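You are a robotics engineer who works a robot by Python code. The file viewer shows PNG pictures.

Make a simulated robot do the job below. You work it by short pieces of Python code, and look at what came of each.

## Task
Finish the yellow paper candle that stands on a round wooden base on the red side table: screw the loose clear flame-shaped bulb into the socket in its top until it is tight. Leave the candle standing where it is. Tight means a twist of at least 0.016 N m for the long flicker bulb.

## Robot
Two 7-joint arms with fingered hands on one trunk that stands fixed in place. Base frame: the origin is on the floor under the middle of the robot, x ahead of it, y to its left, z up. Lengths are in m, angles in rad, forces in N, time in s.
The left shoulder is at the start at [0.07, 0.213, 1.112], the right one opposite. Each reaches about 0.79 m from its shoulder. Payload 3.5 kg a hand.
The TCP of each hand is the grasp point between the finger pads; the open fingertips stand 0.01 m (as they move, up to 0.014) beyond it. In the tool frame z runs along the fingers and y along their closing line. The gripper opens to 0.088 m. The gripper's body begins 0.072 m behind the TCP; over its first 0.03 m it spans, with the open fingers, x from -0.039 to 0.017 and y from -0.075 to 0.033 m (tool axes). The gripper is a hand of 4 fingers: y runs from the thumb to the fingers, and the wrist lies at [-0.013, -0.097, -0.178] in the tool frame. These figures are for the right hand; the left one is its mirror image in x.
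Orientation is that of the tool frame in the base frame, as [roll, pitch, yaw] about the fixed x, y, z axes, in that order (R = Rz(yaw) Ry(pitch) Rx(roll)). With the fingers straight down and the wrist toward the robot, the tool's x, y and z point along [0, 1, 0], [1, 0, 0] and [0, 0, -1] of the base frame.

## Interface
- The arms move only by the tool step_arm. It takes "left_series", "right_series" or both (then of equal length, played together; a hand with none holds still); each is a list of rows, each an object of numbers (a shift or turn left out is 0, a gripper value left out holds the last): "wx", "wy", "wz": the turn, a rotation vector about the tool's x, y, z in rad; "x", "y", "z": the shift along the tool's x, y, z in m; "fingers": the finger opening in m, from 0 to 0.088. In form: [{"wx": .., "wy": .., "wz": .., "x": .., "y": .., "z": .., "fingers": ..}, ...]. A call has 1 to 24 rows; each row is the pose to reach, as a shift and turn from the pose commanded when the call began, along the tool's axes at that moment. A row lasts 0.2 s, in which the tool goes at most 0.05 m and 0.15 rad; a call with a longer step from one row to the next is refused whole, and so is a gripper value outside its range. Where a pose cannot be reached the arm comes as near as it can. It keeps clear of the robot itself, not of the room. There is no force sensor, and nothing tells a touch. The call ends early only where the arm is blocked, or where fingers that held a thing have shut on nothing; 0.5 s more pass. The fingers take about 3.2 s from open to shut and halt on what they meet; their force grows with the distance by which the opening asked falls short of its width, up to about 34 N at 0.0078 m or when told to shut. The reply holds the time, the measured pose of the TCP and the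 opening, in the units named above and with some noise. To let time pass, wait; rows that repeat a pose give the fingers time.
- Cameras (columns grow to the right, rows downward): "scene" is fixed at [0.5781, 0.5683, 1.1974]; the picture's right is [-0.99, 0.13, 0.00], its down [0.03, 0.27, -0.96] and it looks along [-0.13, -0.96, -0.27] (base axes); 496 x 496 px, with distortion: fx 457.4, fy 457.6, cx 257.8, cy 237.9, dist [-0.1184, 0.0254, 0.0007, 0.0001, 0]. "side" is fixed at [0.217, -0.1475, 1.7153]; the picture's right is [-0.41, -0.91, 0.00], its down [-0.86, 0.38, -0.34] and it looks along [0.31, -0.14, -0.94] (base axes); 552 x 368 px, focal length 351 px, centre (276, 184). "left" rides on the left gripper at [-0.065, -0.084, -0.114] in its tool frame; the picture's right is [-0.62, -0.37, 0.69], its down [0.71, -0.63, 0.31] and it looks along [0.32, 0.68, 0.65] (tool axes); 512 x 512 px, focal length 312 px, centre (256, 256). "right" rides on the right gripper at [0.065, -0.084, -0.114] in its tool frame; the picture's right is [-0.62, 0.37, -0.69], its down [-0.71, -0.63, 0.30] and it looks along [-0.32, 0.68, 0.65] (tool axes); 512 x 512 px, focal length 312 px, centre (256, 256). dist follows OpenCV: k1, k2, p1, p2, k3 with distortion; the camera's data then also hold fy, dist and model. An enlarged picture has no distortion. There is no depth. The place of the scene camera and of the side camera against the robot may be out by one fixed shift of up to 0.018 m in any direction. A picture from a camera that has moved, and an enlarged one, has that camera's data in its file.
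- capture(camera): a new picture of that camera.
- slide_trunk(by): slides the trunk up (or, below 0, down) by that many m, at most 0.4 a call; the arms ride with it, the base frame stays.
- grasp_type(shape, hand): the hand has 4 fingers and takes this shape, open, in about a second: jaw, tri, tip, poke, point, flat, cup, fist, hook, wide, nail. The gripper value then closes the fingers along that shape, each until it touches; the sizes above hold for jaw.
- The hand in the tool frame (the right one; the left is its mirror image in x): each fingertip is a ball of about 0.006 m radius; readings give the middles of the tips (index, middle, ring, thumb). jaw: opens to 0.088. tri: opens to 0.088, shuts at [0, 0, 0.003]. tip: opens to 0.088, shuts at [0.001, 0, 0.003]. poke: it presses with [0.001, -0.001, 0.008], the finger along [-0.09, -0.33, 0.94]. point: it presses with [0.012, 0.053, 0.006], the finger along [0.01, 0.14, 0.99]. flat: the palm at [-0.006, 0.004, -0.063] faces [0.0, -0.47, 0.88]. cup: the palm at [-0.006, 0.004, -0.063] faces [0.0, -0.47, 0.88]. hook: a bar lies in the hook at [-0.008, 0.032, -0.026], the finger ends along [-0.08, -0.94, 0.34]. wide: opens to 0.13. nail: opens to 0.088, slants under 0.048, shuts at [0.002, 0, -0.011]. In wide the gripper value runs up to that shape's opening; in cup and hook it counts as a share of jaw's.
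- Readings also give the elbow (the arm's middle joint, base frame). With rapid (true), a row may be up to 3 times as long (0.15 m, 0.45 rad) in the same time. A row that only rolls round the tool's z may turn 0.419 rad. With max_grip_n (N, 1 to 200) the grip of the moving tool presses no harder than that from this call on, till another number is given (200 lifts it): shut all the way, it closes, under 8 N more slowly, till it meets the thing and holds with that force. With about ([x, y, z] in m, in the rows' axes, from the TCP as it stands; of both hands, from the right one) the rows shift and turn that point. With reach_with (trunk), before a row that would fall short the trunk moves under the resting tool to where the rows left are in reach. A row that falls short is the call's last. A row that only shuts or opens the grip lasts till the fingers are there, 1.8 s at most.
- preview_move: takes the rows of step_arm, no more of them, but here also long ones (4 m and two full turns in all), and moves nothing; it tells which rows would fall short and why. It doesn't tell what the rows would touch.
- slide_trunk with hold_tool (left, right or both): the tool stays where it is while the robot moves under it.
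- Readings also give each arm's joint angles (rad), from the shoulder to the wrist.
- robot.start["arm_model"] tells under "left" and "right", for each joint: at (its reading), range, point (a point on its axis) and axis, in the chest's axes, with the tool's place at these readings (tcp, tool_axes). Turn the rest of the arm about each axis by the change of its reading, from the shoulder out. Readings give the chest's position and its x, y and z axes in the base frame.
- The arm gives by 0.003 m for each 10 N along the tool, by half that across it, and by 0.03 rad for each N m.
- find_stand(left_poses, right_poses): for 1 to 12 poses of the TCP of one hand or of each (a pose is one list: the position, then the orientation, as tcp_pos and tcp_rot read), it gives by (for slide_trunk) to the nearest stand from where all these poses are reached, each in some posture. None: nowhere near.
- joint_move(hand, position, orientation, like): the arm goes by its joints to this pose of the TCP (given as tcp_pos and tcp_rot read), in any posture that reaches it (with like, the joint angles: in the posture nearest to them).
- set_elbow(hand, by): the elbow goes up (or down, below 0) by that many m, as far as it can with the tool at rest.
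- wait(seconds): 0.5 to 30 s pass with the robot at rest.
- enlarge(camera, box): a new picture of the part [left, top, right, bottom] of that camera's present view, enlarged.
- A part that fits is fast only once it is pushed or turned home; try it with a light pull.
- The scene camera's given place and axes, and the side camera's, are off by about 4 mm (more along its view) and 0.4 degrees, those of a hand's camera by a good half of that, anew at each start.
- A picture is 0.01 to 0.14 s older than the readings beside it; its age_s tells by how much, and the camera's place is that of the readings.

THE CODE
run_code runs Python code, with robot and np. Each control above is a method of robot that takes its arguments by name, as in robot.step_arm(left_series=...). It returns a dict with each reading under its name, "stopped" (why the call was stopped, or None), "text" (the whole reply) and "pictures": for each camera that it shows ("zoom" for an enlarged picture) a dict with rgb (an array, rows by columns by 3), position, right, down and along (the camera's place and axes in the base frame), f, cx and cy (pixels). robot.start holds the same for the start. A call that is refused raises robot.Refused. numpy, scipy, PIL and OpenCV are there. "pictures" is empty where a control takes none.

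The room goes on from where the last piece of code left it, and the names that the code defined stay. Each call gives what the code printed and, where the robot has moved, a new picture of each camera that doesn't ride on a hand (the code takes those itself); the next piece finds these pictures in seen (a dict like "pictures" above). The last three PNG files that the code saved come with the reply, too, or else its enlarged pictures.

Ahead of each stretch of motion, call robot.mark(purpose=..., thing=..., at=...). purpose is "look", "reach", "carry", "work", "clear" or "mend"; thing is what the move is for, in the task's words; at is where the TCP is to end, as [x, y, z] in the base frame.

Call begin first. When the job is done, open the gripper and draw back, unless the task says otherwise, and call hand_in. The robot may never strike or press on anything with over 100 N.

Request:
begin()

```text
The code runs in /workdir/runs/start0.
time_s: 0.0
left_tcp_pos: [0.5453, 0.0437, 1.0854]
left_tcp_rot: [-3.139, -0.003, 1.57]
left_grip_width: 0.0877
left_shape: jaw
left_fingertips: [[-0.0047, 0.0489, 0.0019], [0.0092, 0.0499, 0.0032], [0.0236, 0.05, -0.0005], [-0.0001, -0.0501, 0.0009]]
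left_joint angles: [2.716, -0.03, 0.606, 1.662, 0.565, -0.422, 0.089]
left_elbow: [0.2148, 0.1867, 1.3685]
right_tcp_pos: [0.4141, -0.3799, 1.098]
right_tcp_rot: [-3.142, -0.001, 1.572]
right_grip_width: 0.0877
right_shape: jaw
right_fingertips: [[0.0049, 0.0491, 0.0028], [-0.0096, 0.0494, 0.0029], [-0.023, 0.0496, -0.0002], [0.0003, -0.0504, 0.0007]]
right_joint angles: [2.923, -0.113, -0.969, 2.066, -0.813, -0.4, -0.321]
right_elbow: [0.1496, -0.2033, 1.3989]
trunk travel left (down, up): [-0.675, 0.165]
chest position: [0.0027, -0.0, 1.1117]
chest axes: [[1.0, 0.0004, -0.0025], [-0.0004, 1.0, 0.0008], [0.0025, -0.0008, 1.0]]
at 0 s; pictures: scene, side
```

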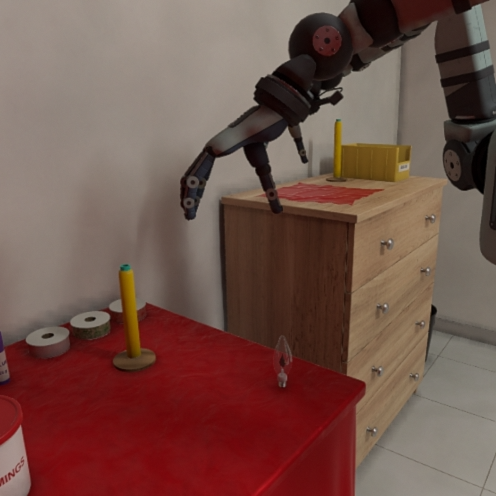

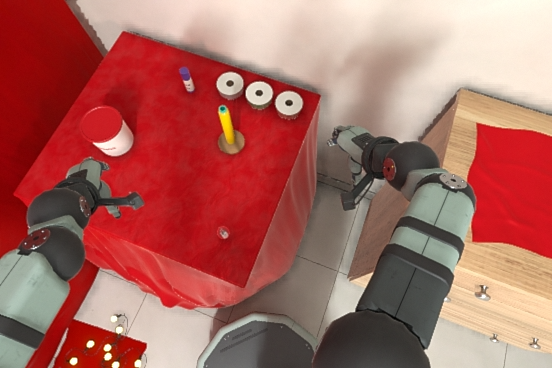

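```python
from PIL import Image
import json
print({k:v for k,v in robot.start.items() if k not in('pictures','text')})
for k,p in robot.start['pictures'].items():
    print(k,{a:b for a,b in p.items() if a!='rgb'})
def sv(p,n): Image.fromarray(np.asarray(p['rgb']).astype(np.uint8)).save(n)
Z={}
for n,c,b in [('sb','scene',[243,322,323,402]),('sc','scene',[70,250,200,380]),('db','side',[194,203,254,263])]:
    r=robot.enlarge(camera=c,box=b);p=r['pictures']['zoom'];Z[n]=p;sv(p,n+'.png');print(n,p['rgb'].shape,{a:b for a,b in p.items() if a!='rgb'})
```

```text
{'stopped': None, 'time_s': 0.0, 'left_tcp_pos': [0.5453, 0.0437, 1.0854], 'left_tcp_rot': [-3.139, -0.003, 1.57], 'left_grip_width': 0.0877, 'left_shape': 'jaw', 'left_fingertips': [[-0.0047, 0.0489, 0.0019], [0.0092, 0.0499, 0.0032], [0.0236, 0.05, -0.0005], [-0.0001, -0.0501, 0.0009]], 'left_joint angles': [2.716, -0.03, 0.606, 1.662, 0.565, -0.422, 0.089], 'left_elbow': [0.2148, 0.1867, 1.3685], 'right_tcp_pos': [0.4141, -0.3799, 1.098], 'right_tcp_rot': [-3.142, -0.001, 1.572], 'right_grip_width': 0.0877, 'right_shape': 'jaw', 'right_fingertips': [[0.0049, 0.0491, 0.0028], [-0.0096, 0.0494, 0.0029], [-0.023, 0.0496, -0.0002], [0.0003, -0.0504, 0.0007]], 'right_joint angles': [2.923, -0.113, -0.969, 2.066, -0.813, -0.4, -0.321], 'right_elbow': [0.1496, -0.2033, 1.3989], 'trunk travel left (down, up)': [-0.675, 0.165], 'chest position': [0.0027, -0.0, 1.1117], 'chest axes': [[1.0, 0.0004, -0.0025], [-0.0004, 1.0, 0.0008], [0.0025, -0.0008, 1.0]], 'arm_model': {'left': {'at': [2.71556, -0.03019, 0.60528, 1.6612, 0.56479, -0.4215, 0.08936], 'range': [[-1.15192, 2.96706], [-0.40143, 2.56563], [-2.56563, 2.56563], [0.03491, 2.51327], [-1.46608, 1.46608], [-2.00713, 2.00713], [-3.00197, 3.00197]], 'point': [[0.0672,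 0.1463, 0.0002], [0.0672, 0.2138, 0.0001], [0.1036, 0.2112, 0.0808], [0.2099, 0.1887, 0.2588], [0.3794, 0.0614, 0.188], [0.4427, 0.0587, 0.1533], [0.476, 0.0587, 0.1095]], 'axis': [[0.0, -1.0, 0.0008], [-0.9117, 0.0003, 0.4109], [-0.4108, 0.0294, -0.9113], [0.529, 0.8218, -0.2119], [0.4761, -0.0807, 0.8757], [-0.0708, -0.9961, -0.0533], [-0.605, 0.0004, 0.7962]], 'slides': [False, False, False, False, False, False, False], 'tcp': [0.5403, 0.046, -0.0241], 'tool_axes': [[-0.0003, 1.0, -0.0008], [1.0, 0.0003, 0.004], [0.004, -0.0008, -1.0]]}, 'right': {'at': [2.9229, -0.11327, -0.96796, 2.06647, -0.8135, -0.40003, -0.32062], 'range': [[-1.15192, 2.96706], [-0.40143, 2.56563], [-2.56563, 2.56563], [0.03491, 2.51327], [-1.46608, 1.46608], [-2.00713, 2.00713], [-3.00197, 3.00197]], 'point': [[0.0672, -0.1445, 0.0005], [0.0672, -0.212, 0.0005], [0.0861, -0.2019, 0.0864], [0.1467, -0.202, 0.286], [0.2494, -0.3819, 0.2021], [0.311, -0.3908, 0.1653], [0.3443, -0.3908, 0.1215]], 'axis': [[0.0, -1.0, 0.0008], [0.9767, -0.0002, -0.2145], [0.2131, 0.1138, 0.9704], [0.7908, 0.5632, -0.2398], [-0.4604, 0.2892, -0.8393], [-0.2502, -0.9494, -0.1898], [0.6052, -0.0003, -0.7961]], 'slides': [False, False, False, False, False, False, False], 'tcp': [0.4086, -0.3783, -0.0121], 'tool_axes': [[-0.0008, 1.0, -0.001], [1.0, 0.0008, 0.0042], [0.0042, -0.001, -1.0]]}}}
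scene {'position': array([0.5781, 0.5683, 1.1974]), 'right': array([-0.9915,  0.1299,  0.    ]), 'down': array([ 0.0348,  0.2655, -0.9635]), 'along': array([-0.1252, -0.9553, -0.2677]), 'f': 457.4, 'cx': 257.8, 'cy': 237.9, 'fy': 457.6, 'dist': array([-1.184e-01,  2.540e-02,  7.000e-04,  1.000e-04,  0.000e+00]), 'model': 'radial', 'age_s': 0.118}
right {'position': array([ 0.3314, -0.3159,  1.2106]), 'right': array([ 0.37  , -0.6186,  0.693 ]), 'down': array([-0.6287, -0.7159, -0.3035]), 'along': array([ 0.684 , -0.3234, -0.6538]), 'f': 311.8, 'cx': 256.0, 'cy': 256.0, 'age_s': 0.101}
left {'position': array([ 0.4622, -0.0199,  1.1988]), 'right': array([-0.3696, -0.6191, -0.6929]), 'down': array([-0.6299,  0.7152, -0.303 ]), 'along': array([ 0.6832,  0.3245, -0.6542]), 'f': 311.8, 'cx': 256.0, 'cy': 256.0, 'age_s': 0.112}
side {'position': array([ 0.217 , -0.1475,  1.7153]), 'right': array([-0.4051, -0.9143,  0.    ]), 'down': array([-0.861 ,  0.3815, -0.3362]), 'along': array([ 0.3074, -0.1362, -0.9418]), 'f': 350.7, 'cx': 276.0, 'cy': 184.0, 'age_s': 0.1}
sb (496, 496, 3) {'position': array([0.5781, 0.5683, 1.1974]), 'right': array([-0.9915,  0.1299,  0.    ]), 'down': array([ 0.0348,  0.2655, -0.9635]), 'along': array([-0.1252, -0.9553, -0.2677]), 'f': 2751.8, 'cx': 93.8, 'cy': -507.9, 'age_s': 0.118}
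sc (496, 496, 3) {'position': array([0.5781, 0.5683, 1.1974]), 'right': array([-0.9915,  0.1299,  0.    ]), 'down': array([ 0.0348,  0.2655, -0.9635]), 'along': array([-0.1252, -0.9553, -0.2677]), 'f': 1669.2, 'cx': 707.4, 'cy': -41.5, 'age_s': 0.118}
db (368, 552, 3) {'position': array([ 0.217 , -0.1475,  1.7153]), 'right': array([-0.4051, -0.9143,  0.    ]), 'down': array([-0.861 ,  0.3815, -0.3362]), 'along': array([ 0.3074, -0.1362, -0.9418]), 'f': 2150.8, 'cx': 594.9, 'cy': -116.5, 'age_s': 0.1}
at 0 s; pictures: sb.png, sc.png, db.png
```

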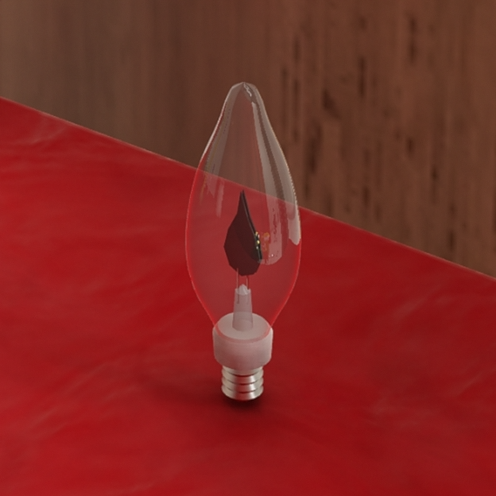

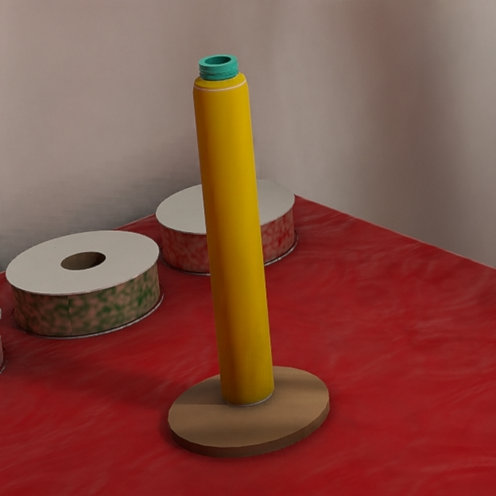

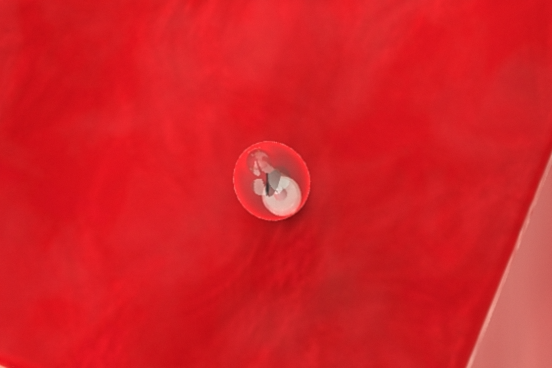

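```python
for n,c,b in [('dc','side',[195,98,265,168])]:
    r=robot.enlarge(camera=c,box=b);p=r['pictures']['zoom'];Z[n]=p;sv(p,n+'.png');print(n,p['rgb'].shape,{a:b for a,b in p.items() if a!='rgb'})
for c in('left','right'):
    p=robot.capture(camera=c)['pictures'][c];Z[c+'0']=p;sv(p,c+'0.png')
```

```text
dc (368, 552, 3) {'position': array([ 0.217 , -0.1475,  1.7153]), 'right': array([-0.4051, -0.9143,  0.    ]), 'down': array([-0.861 ,  0.3815, -0.3362]), 'along': array([ 0.3074, -0.1362, -0.9418]), 'f': 1843.6, 'cx': 517.8, 'cy': 452.1, 'age_s': 0.1}
at 0 s; pictures: dc.png, left0.png, right0.png
```

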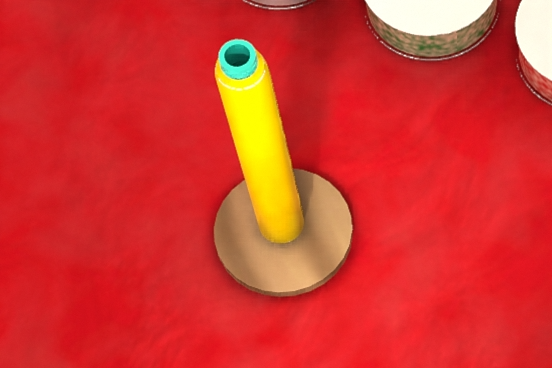

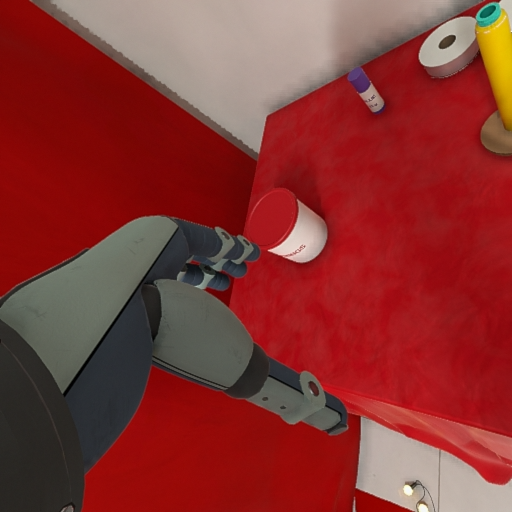

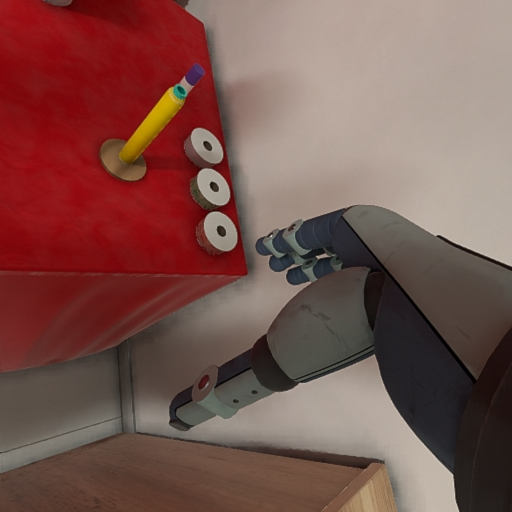

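```python
def ray(p,u,v):
    d=np.array(p['along'])+np.array(p['right'])*(u-p['cx'])/p['f']+np.array(p['down'])*(v-p['cy'])/p.get('fy',p['f'])
    return np.array(p['position']),d/np.linalg.norm(d)
def tri(*rs):
    A=np.zeros((3,3));b=np.zeros(3)
    for o,d in rs:
        M=np.eye(3)-np.outer(d,d);A+=M;b+=M@o
    x=np.linalg.solve(A,b)
    return x.round(4),[round(float(np.linalg.norm(np.cross(x-o,d))),4) for o,d in rs]
def proj(p,X):
    d=np.array(X)-np.array(p['position']);z=d@p['along']
    return np.array([p['cx']+p['f']*(d@p['right'])/z,p['cy']+p.get('fy',p['f'])*(d@p['down'])/z])
def zoom(n,c,b):
    p=robot.enlarge(camera=c,box=[int(round(x)) for x in b])['pictures']['zoom'];Z[n]=p;sv(p,n+'.png');return p
print('socket',tri(ray(Z['sc'],218,61),ray(Z['dc'],237,54)))
print('base top',tri(ray(Z['sc'],248,404),ray(Z['dc'],283,230)))
print('bulb tip',tri(ray(Z['sb'],244,83),ray(Z['db'],260,158)))
print('bulb collar top',tri(ray(Z['sb'],243,328),ray(Z['db'],281,196)))
zoom('l_s','left',[430,0,512,82]);zoom('r_s','right',[140,52,222,134]);zoom('r_c','right',[85,70,205,190])
```

```text
socket (array([ 0.7141, -0.2186,  0.9348]), [0.0011, 0.0011])
base top (array([ 0.7126, -0.2179,  0.7492]), [0.0004, 0.0004])
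bulb tip (array([ 0.4488, -0.099 ,  0.8418]), [0.0006, 0.0006])
bulb collar top (array([ 0.4485, -0.0972,  0.7673]), [0.0005, 0.0005])
at 0 s; pictures: l_s.png, r_s.png, r_c.png
```

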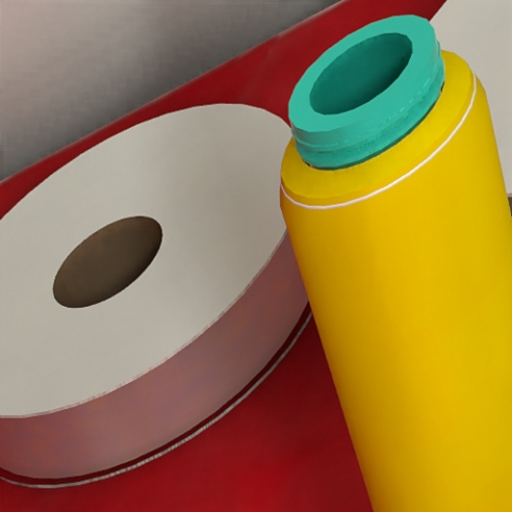

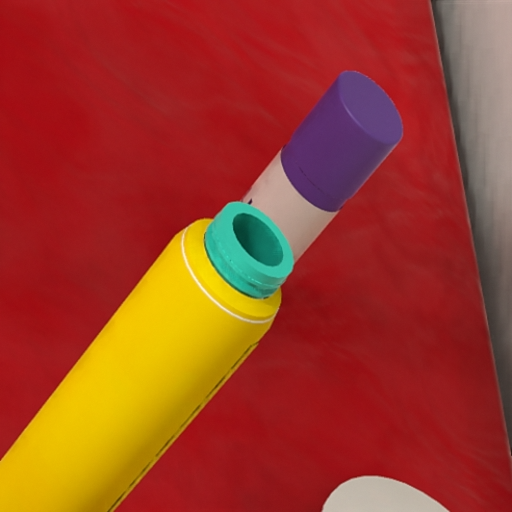

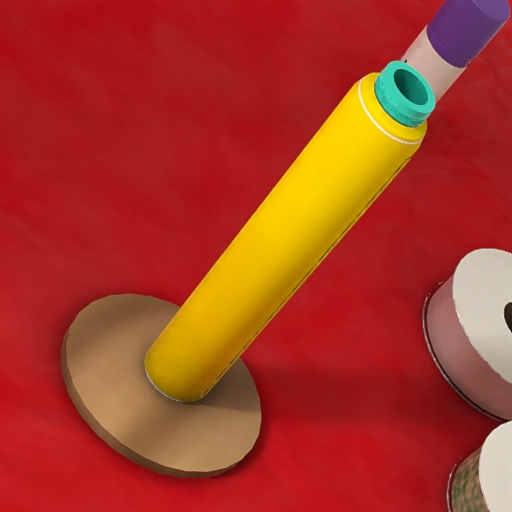

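```python
S_h=tri(ray(Z['l_s'],361,73.5),ray(Z['r_s'],258,239.5));print('socket hand',S_h)
print('socket fixed',tri(ray(Z['sc'],218,61),ray(Z['dc'],237,54)))
def atz(r,z):
    o,d=r;return o+d*(z-o[2])/d[2]
def on_axis(p,u,v,xy):
    # point of the ray nearest the vertical axis through xy
    o,d=ray(p,u,v);t=((np.array(xy[:2])-o[:2])@d[:2])/(d[:2]@d[:2]);return (o+t*d).round(4)
B=[0.4486,-0.098]
for nm,u,v in [('tip',244,83),('wideL',186,240),('wideR',301,240),('collarL',213,340),('collarR',272,340),('thrL',222,380),('thrR',264,380),('collarbotL',214,356),('bottom',243,398)]:
    print(nm,on_axis(Z['sb'],u,v,B))
C=[0.7135,-0.2183]
for nm,u,v in [('greenL',199,62),('greenR',237,60),('candL',193,90),('candR',248,84),('baseL',168,415),('baseR',329,400),('candL',220,390),('candR',273,388)]:
    print(nm,on_axis(Z['sc'],u,v,C))
print(on_axis(Z['r_c'],166,381,S_h[0]))
zoom('s_s','scene',[86,228,168,310]);zoom('d_s','side',[180,82,272,143])
```

```text
socket hand (array([ 0.7309, -0.2268,  0.9245]), [0.0025, 0.0025])
socket fixed (array([ 0.7141, -0.2186,  0.9348]), [0.0011, 0.0011])
tip [ 0.4496 -0.0982  0.8425]
wideL [ 0.4647 -0.1007  0.7942]
wideR [ 0.4336 -0.0947  0.7954]
collarL [ 0.457  -0.0995  0.763 ]
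collarR [ 0.4408 -0.0964  0.7636]
thrL [ 0.4543 -0.0991  0.7503]
thrR [ 0.4428 -0.0968  0.7508]
collarbotL [ 0.4566 -0.0995  0.7579]
bottom [ 0.4485 -0.098   0.7447]
greenL [ 0.7217 -0.2168  0.9346]
greenR [ 0.7044 -0.2198  0.9339]
candL [ 0.7255 -0.216   0.9208]
candR [ 0.7002 -0.2204  0.9212]
baseL [ 0.7504 -0.2101  0.7502]
baseR [ 0.6722 -0.2232  0.7451]
candL [ 0.7251 -0.2161  0.759 ]
candR [ 0.6996 -0.2204  0.7557]
[ 0.7309 -0.227   0.7386]
at 0 s; pictures: s_s.png, d_s.png
```

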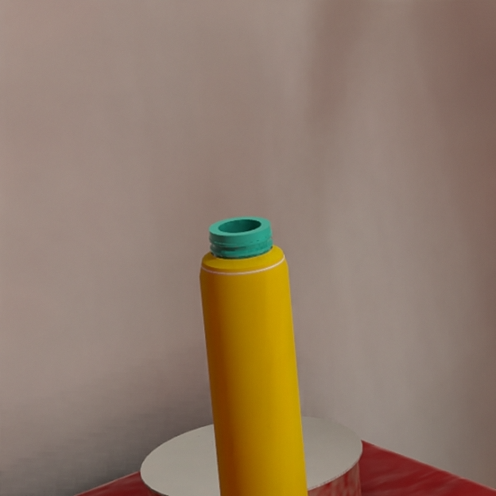

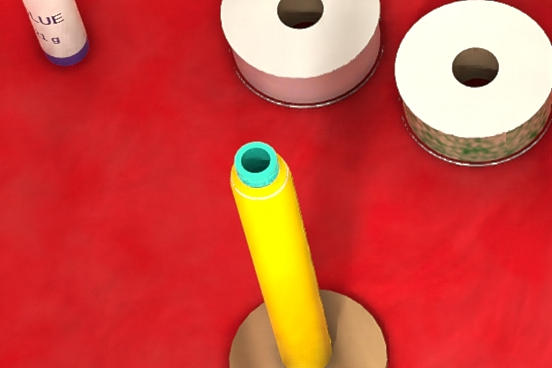

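```python
from scipy.spatial.transform import Rotation as Rot
from scipy.optimize import least_squares
AM=robot.start['arm_model']
def fk(h,q,chest=(0.0027,0,1.1117),allp=False):
    m=AM[h];R=np.eye(3);t=np.zeros(3);pts=[]
    for i in range(7):
        a=np.array(m['axis'][i]);p=np.array(m['point'][i]);pts.append(R@p+t)
        Ri=Rot.from_rotvec(a/np.linalg.norm(a)*(q[i]-m['at'][i])).as_matrix()
        t=t+R@(p-Ri@p);R=R@Ri
    CA=np.array(robot.start['chest axes']).T
    P=CA@(R@np.array(m['tcp'])+t)+chest;RR=CA@R@np.array(m['tool_axes']).T
    if allp: return P,RR,[CA@p+chest for p in pts]
    return P,RR
q0=np.array(AM['right']['at'])
print(fk('right',q0))
for e in [0.035,0.1,0.2,0.3,0.4,0.5,0.6,0.8,1.0]:
    q=q0.copy();q[3]=e;q[4]=0
    P,RR,pts=fk('right',q,allp=True);print(e,np.linalg.norm(pts[5]-pts[1]).round(4),np.linalg.norm(pts[4]-pts[1]).round(4),np.linalg.norm(pts[5]-pts[4]).round(4))
def Rdown(yaw,tilt=0):
    # yaw 0: wrist toward robot; tilt>0: wrist farther out
    R0=np.array([[0,1,0],[1,0,0],[0,0,-1.]]).T
    return Rot.from_euler('z',yaw).as_matrix()@Rot.from_euler('y',-tilt).as_matrix()@R0
print(Rdown(0,0.2)@np.array([-0.013,-0.097,-0.178]))
def ik(h,P,R,qi,chest=(0.0027,0,1.1117)):
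    rg=np.array(AM[h]['range'])
    def f(q):
        p,r=fk(h,q,chest);return np.r_[(p-P)*10,Rot.from_matrix(r@R.T).as_rotvec(),1e-3*(q-qi)]
    s=least_squares(f,np.clip(qi,rg[:,0]+.051,rg[:,1]-.051),bounds=(rg[:,0]+.05,rg[:,1]-.05),max_nfev=60)
    return s.x,np.linalg.norm(s.fun[:6])
S=np.array([0.729,-0.226,0.925])
for tilt in [0,10,15]:
    out=[]
    for sg in(1,-1):
        q=np.array([1.9,0,-0.5,0.6,0,-0.5,0])
        for y in range(0,100,10):
            q,e=ik('right',S+[0,0,0.045],Rdown(np.radians(sg*y),np.radians(tilt)),q)
            if e>0.01:break
            out.append((sg*y,q.round(2).tolist()))
    print(tilt);[print('  ',o) for o in sorted(out)]
```

```text
(array([ 0.41142107, -0.37812688,  1.09827586]), array([[-1.20250000e-03,  1.00001018e+00,  1.70040000e-03],
       [ 1.00000048e+00,  1.19664000e-03, -1.98320000e-04],
       [-1.98000000e-04,  1.70064000e-03, -1.00001130e+00]]))
0.035 0.59 0.5177 0.0723
0.1 0.5912 0.519 0.0723
0.2 0.5919 0.52 0.0723
0.3 0.5911 0.5197 0.0723
0.4 0.5888 0.5181 0.0723
0.5 0.585 0.5153 0.0723
0.6 0.5798 0.5112 0.0723
0.8 0.5651 0.4993 0.0723
1.0 0.5446 0.4825 0.0723
[-0.1304296  -0.013       0.15518093]
0
   (-50, [1.75, -0.17, -0.45, 0.28, 0.16, -1.13, 0.88])
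   (-40, [1.9, -0.18, -0.26, 0.58, 0.26, -0.87, 0.61])
   (-30, [1.98, -0.14, -0.2, 0.72, 0.17, -0.72, 0.49])
   (-20, [2.03, -0.1, -0.19, 0.8, 0.05, -0.63, 0.38])
   (-10, [2.04, -0.05, -0.18, 0.82, -0.08, -0.58, 0.26])
   (0, [2.03, 0.01, -0.18, 0.8, -0.21, -0.57, 0.14])
   (0, [2.03, 0.01, -0.18, 0.8, -0.21, -0.57, 0.14])
   (10, [1.99, 0.07, -0.15, 0.72, -0.33, -0.61, 0.02])
   (20, [1.91, 0.14, -0.08, 0.56, -0.43, -0.71, -0.1])
   (30, [1.78, 0.2, 0.18, 0.32, -0.34, -0.94, -0.4])
10
   (-60, [1.67, -0.22, -0.76, 0.2, 0.01, -1.22, 1.28])
   (-50, [1.86, -0.3, -0.36, 0.61, 0.45, -0.83, 0.74])
   (-40, [1.99, -0.26, -0.23, 0.84, 0.38, -0.59, 0.63])
   (-30, [2.07, -0.22, -0.19, 0.98, 0.25, -0.43, 0.53])
   (-20, [2.12, -0.16, -0.19, 1.06, 0.11, -0.31, 0.41])
   (-10, [2.14, -0.1, -0.2, 1.1, -0.04, -0.25, 0.28])
   (0, [2.13, -0.04, -0.21, 1.08, -0.2, -0.22, 0.14])
   (0, [2.13, -0.04, -0.21, 1.08, -0.2, -0.22, 0.14])
   (10, [2.1, 0.03, -0.22, 1.02, -0.36, -0.25, 0.0])
   (20, [2.04, 0.11, -0.21, 0.89, -0.52, -0.33, -0.11])
   (30, [1.94, 0.21, -0.12, 0.67, -0.64, -0.48, -0.21])
   (40, [1.77, 0.3, 0.26, 0.38, -0.55, -0.83, -0.51])
15
   (-60, [1.68, -0.31, -0.71, 0.34, 0.33, -1.11, 1.05])
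   (-50, [1.87, -0.33, -0.34, 0.68, 0.54, -0.72, 0.72])
   (-40, [2.01, -0.29, -0.21, 0.92, 0.45, -0.47, 0.63])
   (-30, [2.09, -0.24, -0.17, 1.07, 0.31, -0.3, 0.54])
   (-20, [2.14, -0.19, -0.18, 1.16, 0.16, -0.17, 0.43])
   (-10, [2.16, -0.12, -0.2, 1.2, -0.01, -0.09, 0.28])
   (0, [2.16, -0.05, -0.22, 1.18, -0.19, -0.06, 0.13])
   (0, [2.16, -0.05, -0.22, 1.18, -0.19, -0.06, 0.13])
   (10, [2.13, 0.02, -0.24, 1.12, -0.37, -0.09, -0.01])
   (20, [2.07, 0.11, -0.24, 1.0, -0.54, -0.16, -0.13])
   (30, [1.97, 0.2, -0.19, 0.79, -0.7, -0.31, -0.21])
   (40, [1.79, 0.32, 0.13, 0.45, -0.72, -0.65, -0.38])
   (50, [1.65, 0.29, 0.83, 0.2, -0.0, -1.1, -1.25])
at 0 s; pictures: none, as the robot has not moved
```

```python
from PIL import ImageDraw
st=robot.start
def pose(r,h='right'): return np.array(r[h+'_tcp_pos']),Rot.from_euler('xyz',r[h+'_tcp_rot']).as_matrix()
def tips(r,h='right'):
    P,R=pose(r,h);return np.array(r[h+'_fingertips'])@R.T+P
SH=np.array([0.014,-0.007,-0.009])  # true = fixed-camera estimate + SH
def over(p,pts,sh=np.zeros(3),rad=0.006):
    im=Image.fromarray(np.asarray(p['rgb']).astype(np.uint8));d=ImageDraw.Draw(im)
    for X in pts:
        X=np.array(X)-sh;u,v=proj(p,X);rr=rad*p['f']/((X-p['position'])@p['along']);d.ellipse([u-rr,v-rr,u+rr,v+rr],outline=(0,255,0))
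    return im
def cat(ims,n):
    W=sum(i.width for i in ims);H=max(i.height for i in ims);o=Image.new('RGB',(W,H));x=0
    for i in ims:o.paste(i,(x,0));x+=i.width
    o.save(n)
T=np.r_[tips(st,'left'),tips(st,'right')]
def ez(c,b): return robot.enlarge(camera=c,box=[int(round(x)) for x in b])['pictures']['zoom']
a=ez('scene',[150,160,232,242]);b=ez('scene',[245,138,327,220])
c=ez('side',[70,150,162,211]);d=ez('side',[300,110,392,171]);e=ez('side',[300,165,392,226])
cat([over(a,T,SH),over(b,T,SH)],'a.png');cat([over(c,T,SH),over(d,T,SH),over(e,T,SH)],'b.png')
f=ez('right',[240,205,322,287]);g=ez('right',[150,365,232,447])
cat([over(f,T[4:]),over(g,T[4:])],'c.png')
```

```text
at 0 s; pictures: a.png, b.png, c.png
```

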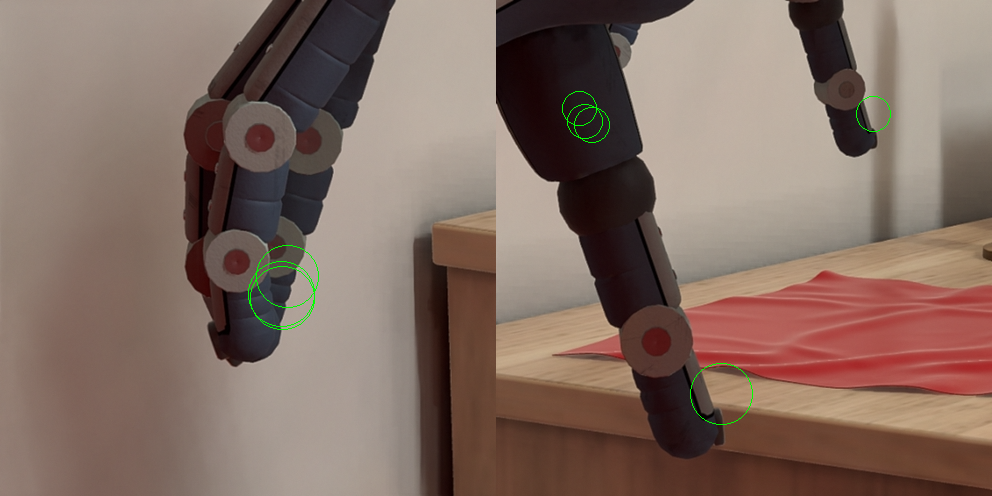

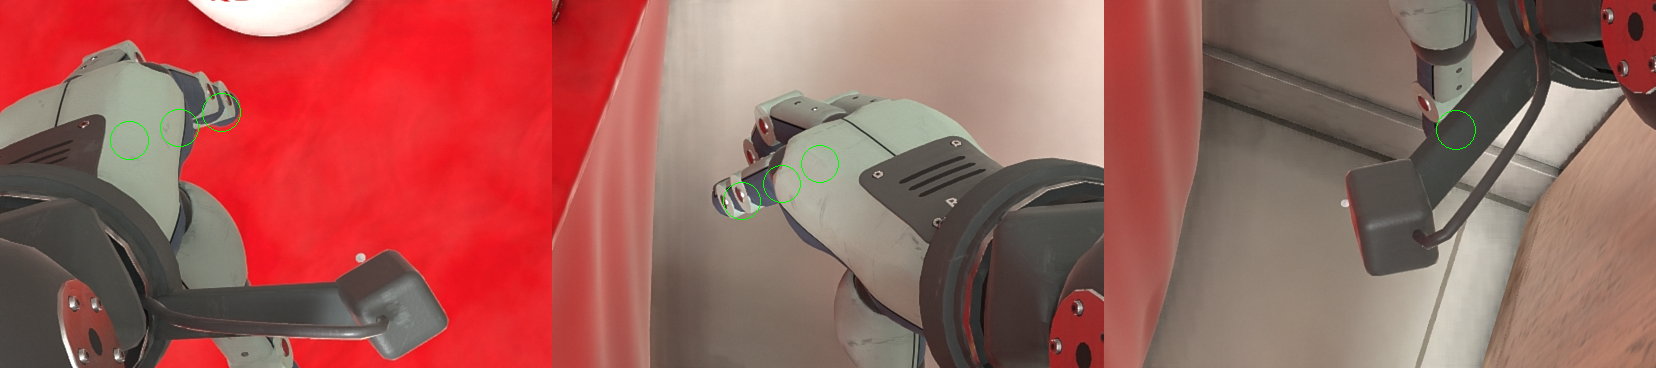

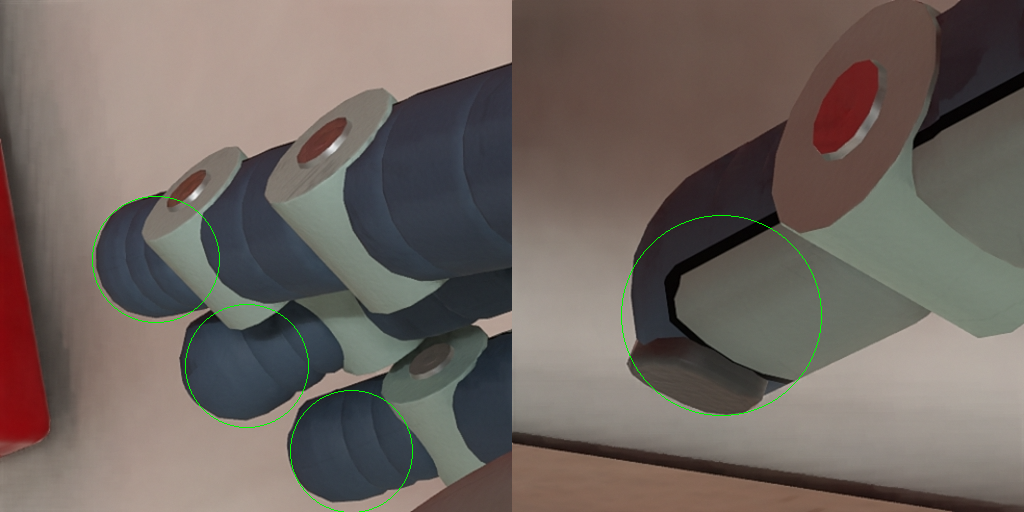

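```python
Z.update(fa=a,fb=b,fc=c,fd=d,fe=e,ff=f,fg=g)
def I(p): return Image.fromarray(np.asarray(p['rgb']).astype(np.uint8))
Z['s_r1']=ez('scene',[20,290,112,382]);Z['s_r2']=ez('scene',[90,275,172,357])
Z['d_r']=ez('side',[205,55,330,138]);Z['d_g']=ez('side',[140,50,232,111])
Z['r_r']=ez('right',[165,120,265,220]);Z['r_r2']=ez('right',[175,195,275,295])
Z['l_g']=ez('left',[325,50,407,132]);Z['l_f']=ez('left',[190,215,272,297]);Z['l_t']=ez('left',[280,365,362,447])
cat([I(Z['s_r1']),I(Z['s_r2']),I(Z['d_r'])],'a.png')
cat([I(Z['r_r']),I(Z['r_r2']),I(Z['d_g'])],'b.png')
cat([I(Z['l_g']),over(Z['l_f'],T[:4]),over(Z['l_t'],T[:4])],'c.png')
```

```text
at 0 s; pictures: a.png, b.png, c.png
```

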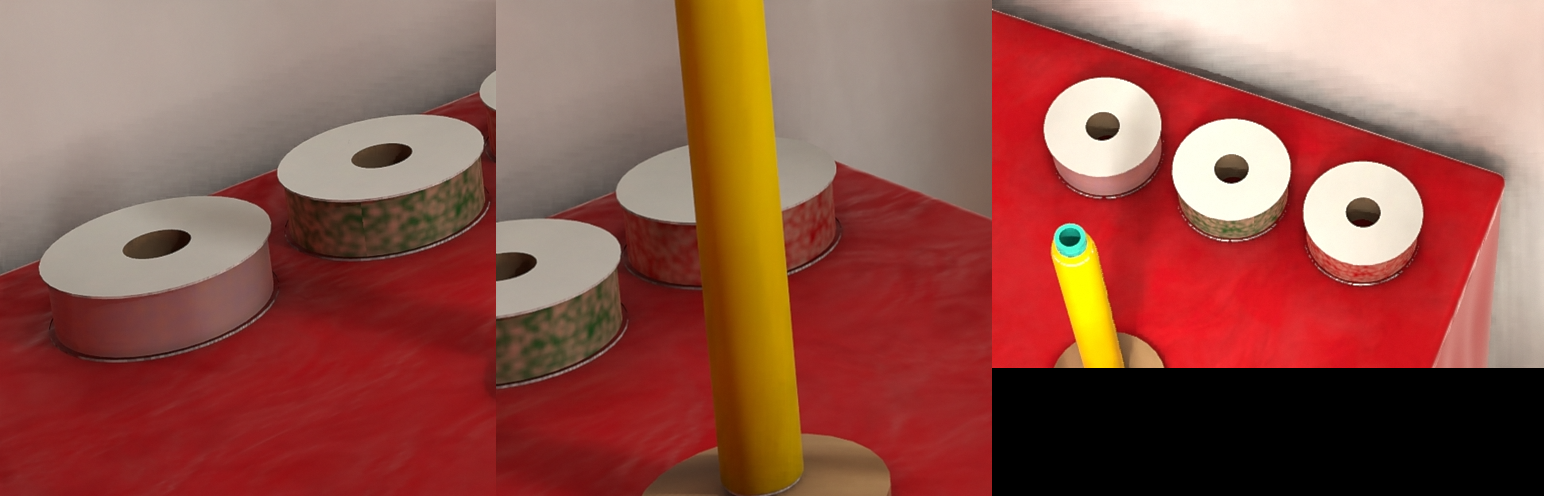

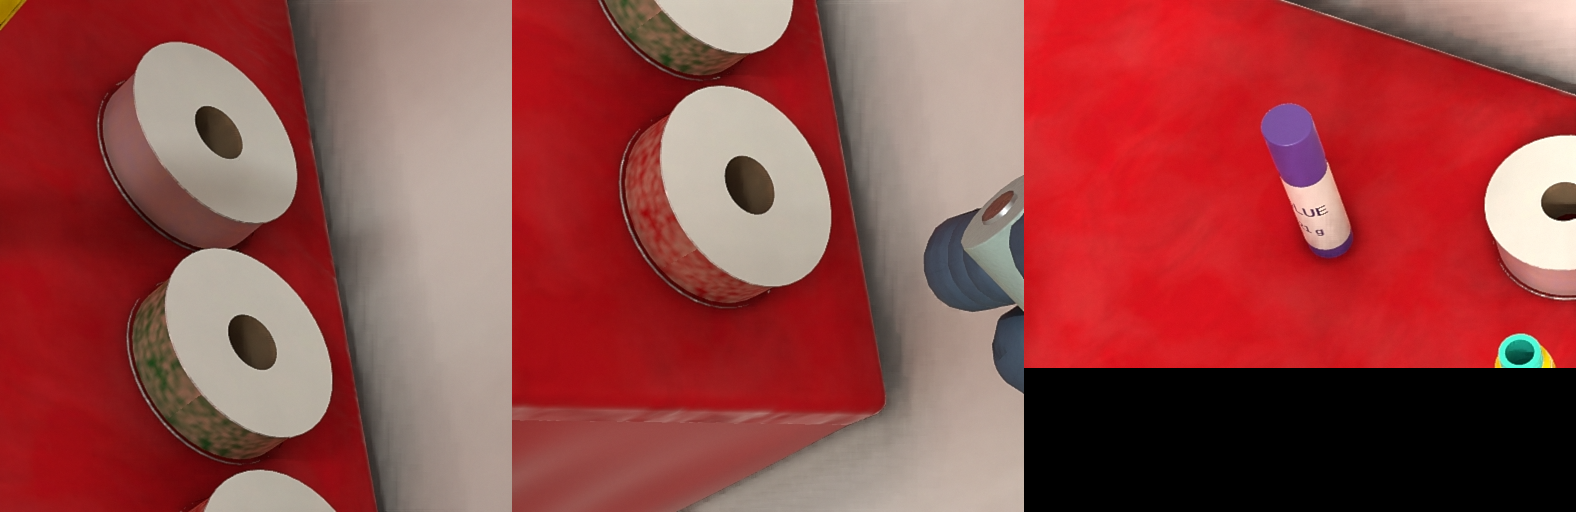

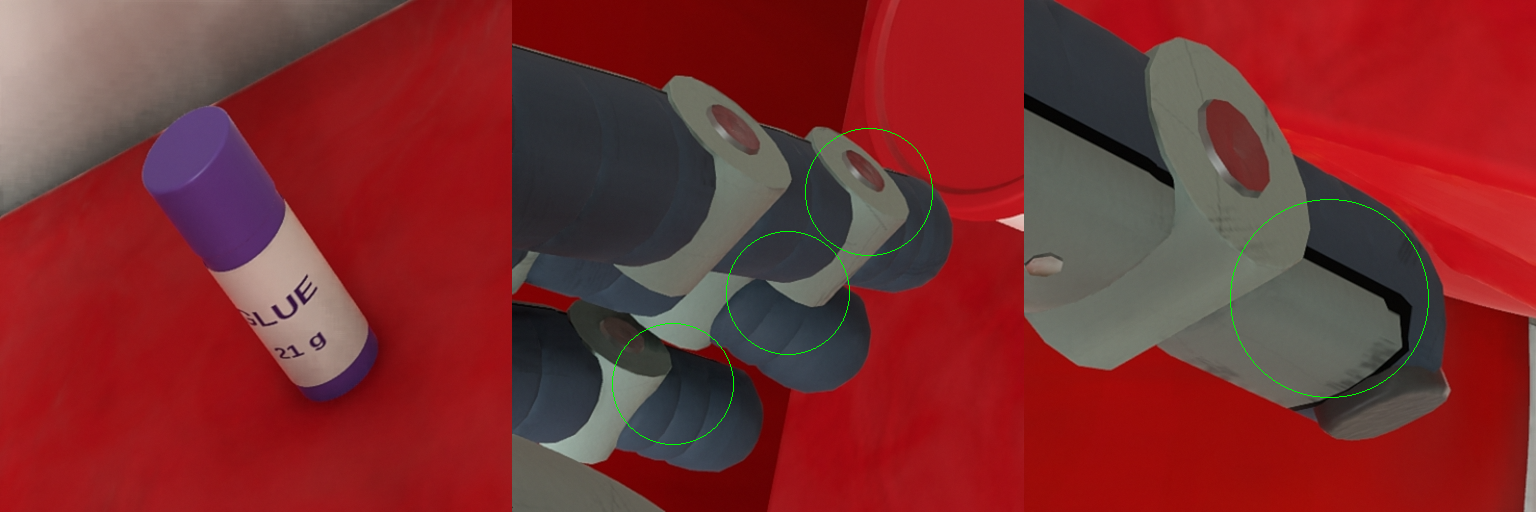

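```python
OBS=[ # cam, picture, point name, u, v, sigma px
('scene',Z['s_s'],'sock',240.5,226,1.5),('side',Z['d_s'],'sock',256,159.5,1.5),('left',Z['l_s'],'sock',361,73.5,2),('right',Z['r_s'],'sock',258,239.5,2),
('scene',Z['s_r1'],'r1',156.5,244,1.5),('scene',Z['s_r1'],'r2',381.5,155.5,1.5),
('side',Z['d_r'],'r1',1103-992,126,1),('side',Z['d_r'],'r2',1231.5-992,168.5,1),('side',Z['d_r'],'r3',1363-992,212.5,1),
('right',Z['r_r'],'r1',218.5,132.5,2),('right',Z['r_r'],'r2',252.5,342,2),('right',Z['r_r2'],'r3',749.5-512,185,2),('left',Z['l_s'],'r1',107.5,262,2),
('left',Z['l_g'],'glue',186,150,2),('right',Z['r_s'],'glue',370,109,2),('side',Z['d_g'],'glue',1287-1024,124.5,1.5),
('scene',Z['sb'],'btip',244,84,2),('side',Z['db'],'btip',260,158,3),('scene',Z['sb'],'bcol',243,327,1.5),('side',Z['db'],'bcol',281,195.5,1.5),
('scene',Z['fb'],T[3],686-496,426,3),('scene',Z['fb'],T[7],853-496,138,2.5),('scene',Z['fa'],T[2],248,329,3),
('right',Z['ff'],T[4],157,254,3),('right',Z['ff'],T[5],242,358,3),('right',Z['ff'],T[6],348,442,3),('right',Z['fg'],T[7],730-512,288,12),
('left',Z['l_f'],T[0],890-512,230,3),('left',Z['l_f'],T[1],809-512,331,3),('left',Z['l_f'],T[2],703-512,412,3),('left',Z['l_t'],T[3],1348-1024,318,12),
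('side',Z['fc'],T[0],222,108,5),('side',Z['fd'],T[4],731-552,197,5),
]
CAMS=['scene','side','left','right']
def corr(p,cam,x):
    i=CAMS.index(cam);e=x[6*i:6*i+6];M=np.array([p['right'],p['down'],p['along']]).T
    M2=M@Rot.from_rotvec(e[3:]).as_matrix();q=dict(p)
    q['position']=np.array(p['position'])+M@e[:3]+(x[24:27] if i<2 else 0);q['right'],q['down'],q['along']=M2.T
    return q
def BA(OBS,verbose=True):
    names=sorted({o[2] for o in OBS if isinstance(o[2],str)})
    X0=[tri(*[ray(o[1],o[3],o[4]) for o in OBS if isinstance(o[2],str) and o[2]==n])[0] for n in names]
    sig=np.r_[[.003,.003,.005,.005,.005,.005]*2,[.002,.002,.003,.003,.003,.003]*2,[.009]*3]
    def f(x):
        r=list(x[:27]/sig)
        for cam,p,n,u,v,s in OBS:
            X=x[27+3*names.index(n):30+3*names.index(n)] if isinstance(n,str) else n
            r+=list((proj(corr(p,cam,x),X)-[u,v])/s)
        return np.array(r)
    s=least_squares(f,np.r_[np.zeros(27),np.ravel(X0)],x_scale=0.003)
    sd=np.sqrt(np.diag(np.linalg.inv(s.jac.T@s.jac)))
    PT={n:s.x[27+3*i:30+3*i] for i,n in enumerate(names)}
    if verbose:
        print('cost',2*s.cost,'n',len(s.fun)-len(s.x));print(s.x[:24].reshape(4,6).round(4),s.x[24:27].round(4))
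        for i,n in enumerate(names):print(n,PT[n].round(4),sd[27+3*i:30+3*i].round(4))
        print(np.abs(s.fun[27:]).reshape(-1,2).max(1).round(1))
    return s.x[:27],PT
CX,PT=BA(OBS)
```

```text
cost 30.45952381907991 n 45
[[ 0.0007  0.0009 -0.0031  0.0035 -0.0038  0.0056]
 [ 0.0011 -0.0018  0.0012  0.003   0.0028  0.0008]
 [-0.0021 -0.0036 -0.0064  0.      0.0011  0.0017]
 [ 0.0002  0.0007 -0.0034  0.0003 -0.0011  0.0003]] [ 0.0065 -0.0032 -0.0033]
bcol [ 0.458  -0.1057  0.7626] [0.0008 0.0013 0.0015]
btip [ 0.458  -0.1071  0.8371] [0.0008 0.0015 0.0013]
glue [ 0.9564 -0.1773  0.8343] [0.0025 0.0011 0.002 ]
r1 [ 0.9068 -0.2981  0.7666] [0.0019 0.0013 0.0019]
r2 [ 0.8357 -0.3686  0.7669] [0.0017 0.0014 0.0019]
r3 [ 0.7628 -0.4387  0.7696] [0.0032 0.0017 0.0041]
sock [ 0.7241 -0.2273  0.9323] [0.001  0.0008 0.001 ]
[0.9 0.2 0.5 0.8 0.4 0.3 0.2 0.3 0.  0.6 0.5 0.  0.5 0.2 0.3 0.4 0.  0.
 0.1 0.2 0.2 0.6 0.8 0.6 0.9 0.4 1.  0.3 1.2 1.2 1.2 0.2 0.1]
at 0 s; pictures: none, as the robot has not moved
```

```python
robot.mark(purpose='reach',thing='flame-shaped bulb',at=[0.458,-0.105,0.796])
r=robot.grasp_type(shape='tri',hand='right')
def show(r): print({k:r[k] for k in r if k.startswith('right_') or k in('stopped','time_s','chest position')})
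show(r)
pb=corr(Z['sb'],'scene',CX)
im=I(Z['sb']).resize((992,992),Image.LANCZOS);d=ImageDraw.Draw(im)
for z in np.arange(0.74,0.841,0.01):
    u,v=proj(pb,[0.458,-0.1062,z])*2;d.line([u-4,v,u+4,v],fill=(0,255,0));d.text((u+130,v-5),'%.2f'%z,fill=(0,255,0))
im.save('a.png')
```

```text
{'stopped': None, 'time_s': 0.9, 'right_tcp_pos': [0.4142, -0.3799, 1.0981], 'right_tcp_rot': [-3.14, -0.003, 1.57], 'right_grip_width': 0.0864, 'right_shape': 'tri', 'right_fingertips': [[0.0069, 0.0488, 0.0024], [-0.0074, 0.0499, 0.0028], [-0.0213, -0.0065, -0.0417], [0.0003, -0.0504, 0.0007]], 'right_joint angles': [2.922, -0.113, -0.967, 2.065, -0.813, -0.401, -0.318], 'right_elbow': [0.1508, -0.2028, 1.3984], 'chest position': [0.0026, 0.0001, 1.1117]}
at 1 s; pictures: scene, side, a.png
```

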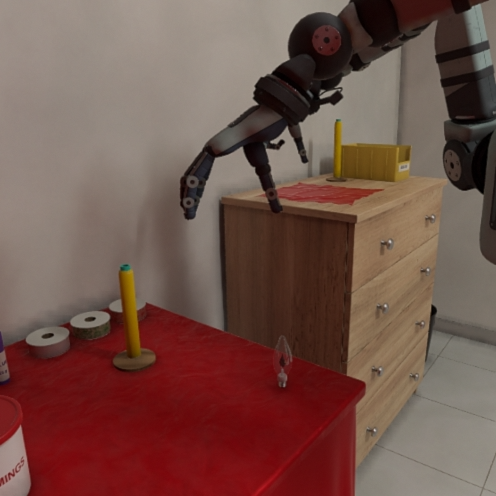

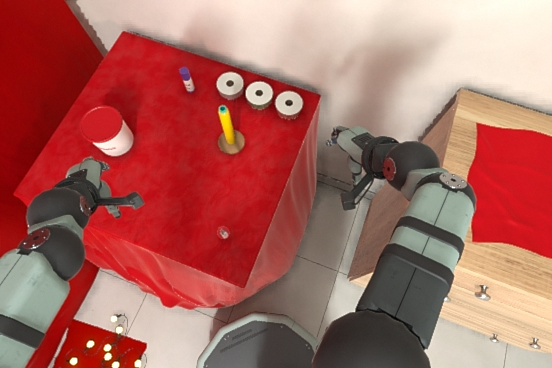

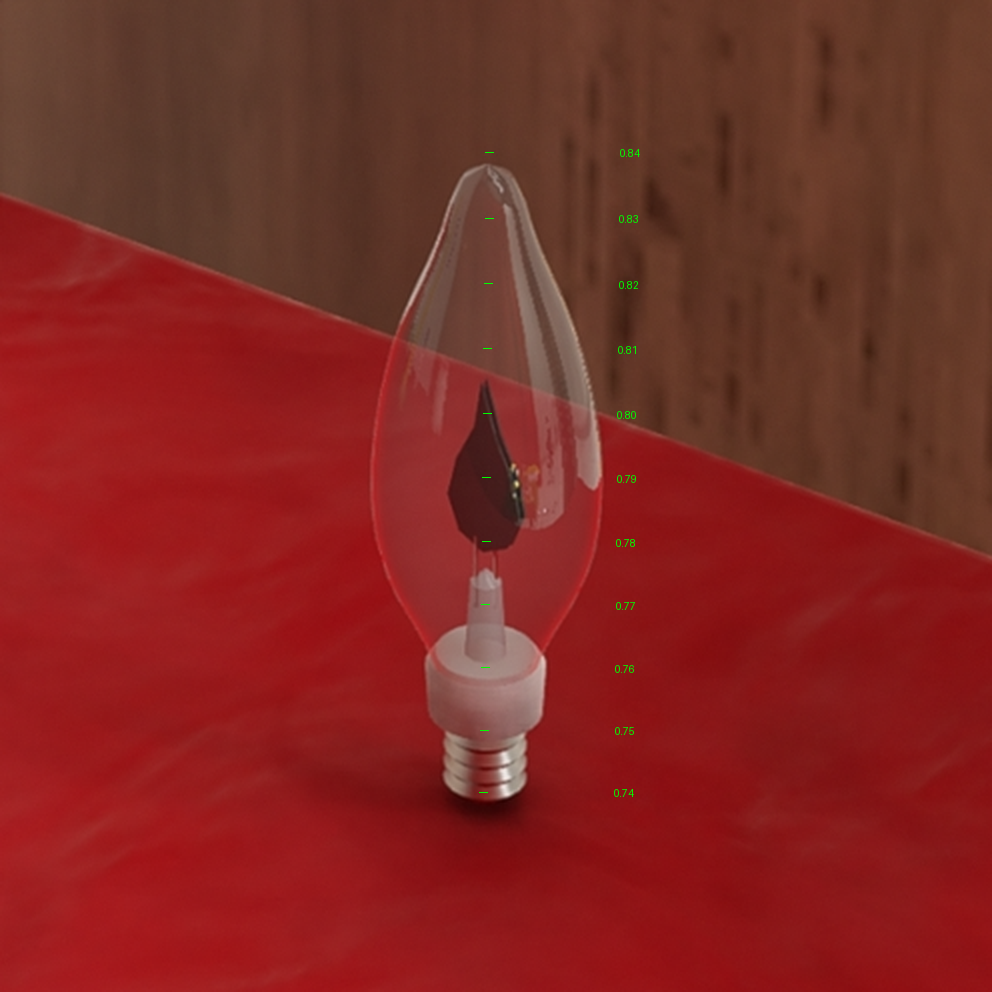

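```python
CMD=[np.array([0.4141,-0.3799,1.098]),Rdown(0)]
def rows_of(way):
    P0,R0=CMD;rows=[]
    for P,R,g in way:
        d=R0.T@(np.array(P)-P0);w=Rot.from_matrix(R0.T@R).as_rotvec()
        row={k:float(v) for k,v in zip(('x','y','z','wx','wy','wz'),np.r_[d,w]) if abs(v)>1e-7}
        if g is not None:row['fingers']=float(g)
        if not row: row={'x':0.0}
        rows.append(row)
    return rows
def go(way,**kw):
    r=robot.step_arm(right_series=rows_of(way),**kw)
    if r['stopped'] is None: CMD[:]=[np.array(way[-1][0],float),way[-1][1]]
    else: print('STOPPED',r['text'])
    return r
def ease(n):
    t=np.arange(1,n+1)/n;return 0.5-0.5*np.cos(np.pi*t)
def bez(pts,s):
    pts=[np.array(p,float) for p in pts]
    while len(pts)>1:pts=[(1-s)*a+s*b for a,b in zip(pts,pts[1:])]
    return pts[0]
H=np.array([0.4575,-0.106,0.852])
way=[(bez([CMD[0],[0.4575,-0.106,1.0],H],s),Rdown(0),0.086+(0.052-0.086)*s) for s in ease(15)]
print(robot.preview_move(right_series=rows_of(way))['text'])
r=go(way);show(r)
p=robot.capture(camera='right')['pictures']['right'];sv(p,'a.png');Z['h1']=p;r1=r
def zoom_at(cam,X,w):
    p=robot.capture(camera=cam)['pictures'][cam];u,v=proj(corr(p,cam,CX),X)
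    Hh,W=p['rgb'].shape[:2];h=w*Hh/W
    u=np.clip(u,w/2,W-w/2);v=np.clip(v,h/2,Hh-h/2)
    return ez(cam,[u-w/2,v-h/2,u+w/2,v+h/2])
Z['h1b']=zoom_at('right',[0.458,-0.106,0.79],150);Z['h1s']=zoom_at('scene',[0.458,-0.106,0.82],100)
sv(Z['h1b'],'b.png');over(corr(Z['h1s'],'scene',CX),tips(r)).save('c.png')
```

```text
right hand would fall short: row 6 (row 6: the arm would meet the robot's body; short by 0.009 m and 0.0 rad; another posture of the arm reaches the last pose; with reach_with the robot looks for a place from which the rows are in reach)
right fingertips at the last pose, as now bent (base frame): [[0.505, -0.098, 0.85], [0.506, -0.112, 0.849], [0.45, -0.126, 0.894], [0.406, -0.105, 0.851]]
{'stopped': None, 'time_s': 3.9, 'right_tcp_pos': [0.4354, -0.2386, 1.0359], 'right_tcp_rot': [-3.14, -0.003, 1.572], 'right_grip_width': 0.073, 'right_shape': 'tri', 'right_fingertips': [[0.0065, 0.043, 0.0034], [-0.0066, 0.043, 0.0026], [-0.0213, -0.0052, -0.0471], [-0.0001, -0.0445, 0.0018]], 'right_joint angles': [2.969, -0.347, -0.49, 2.314, -0.586, -0.11, -0.051], 'right_elbow': [0.1418, -0.1247, 1.3855], 'chest position': [0.0022, -0.0014, 1.1111]}
at 4 s; pictures: scene, side, a.png, b.png, c.png
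```

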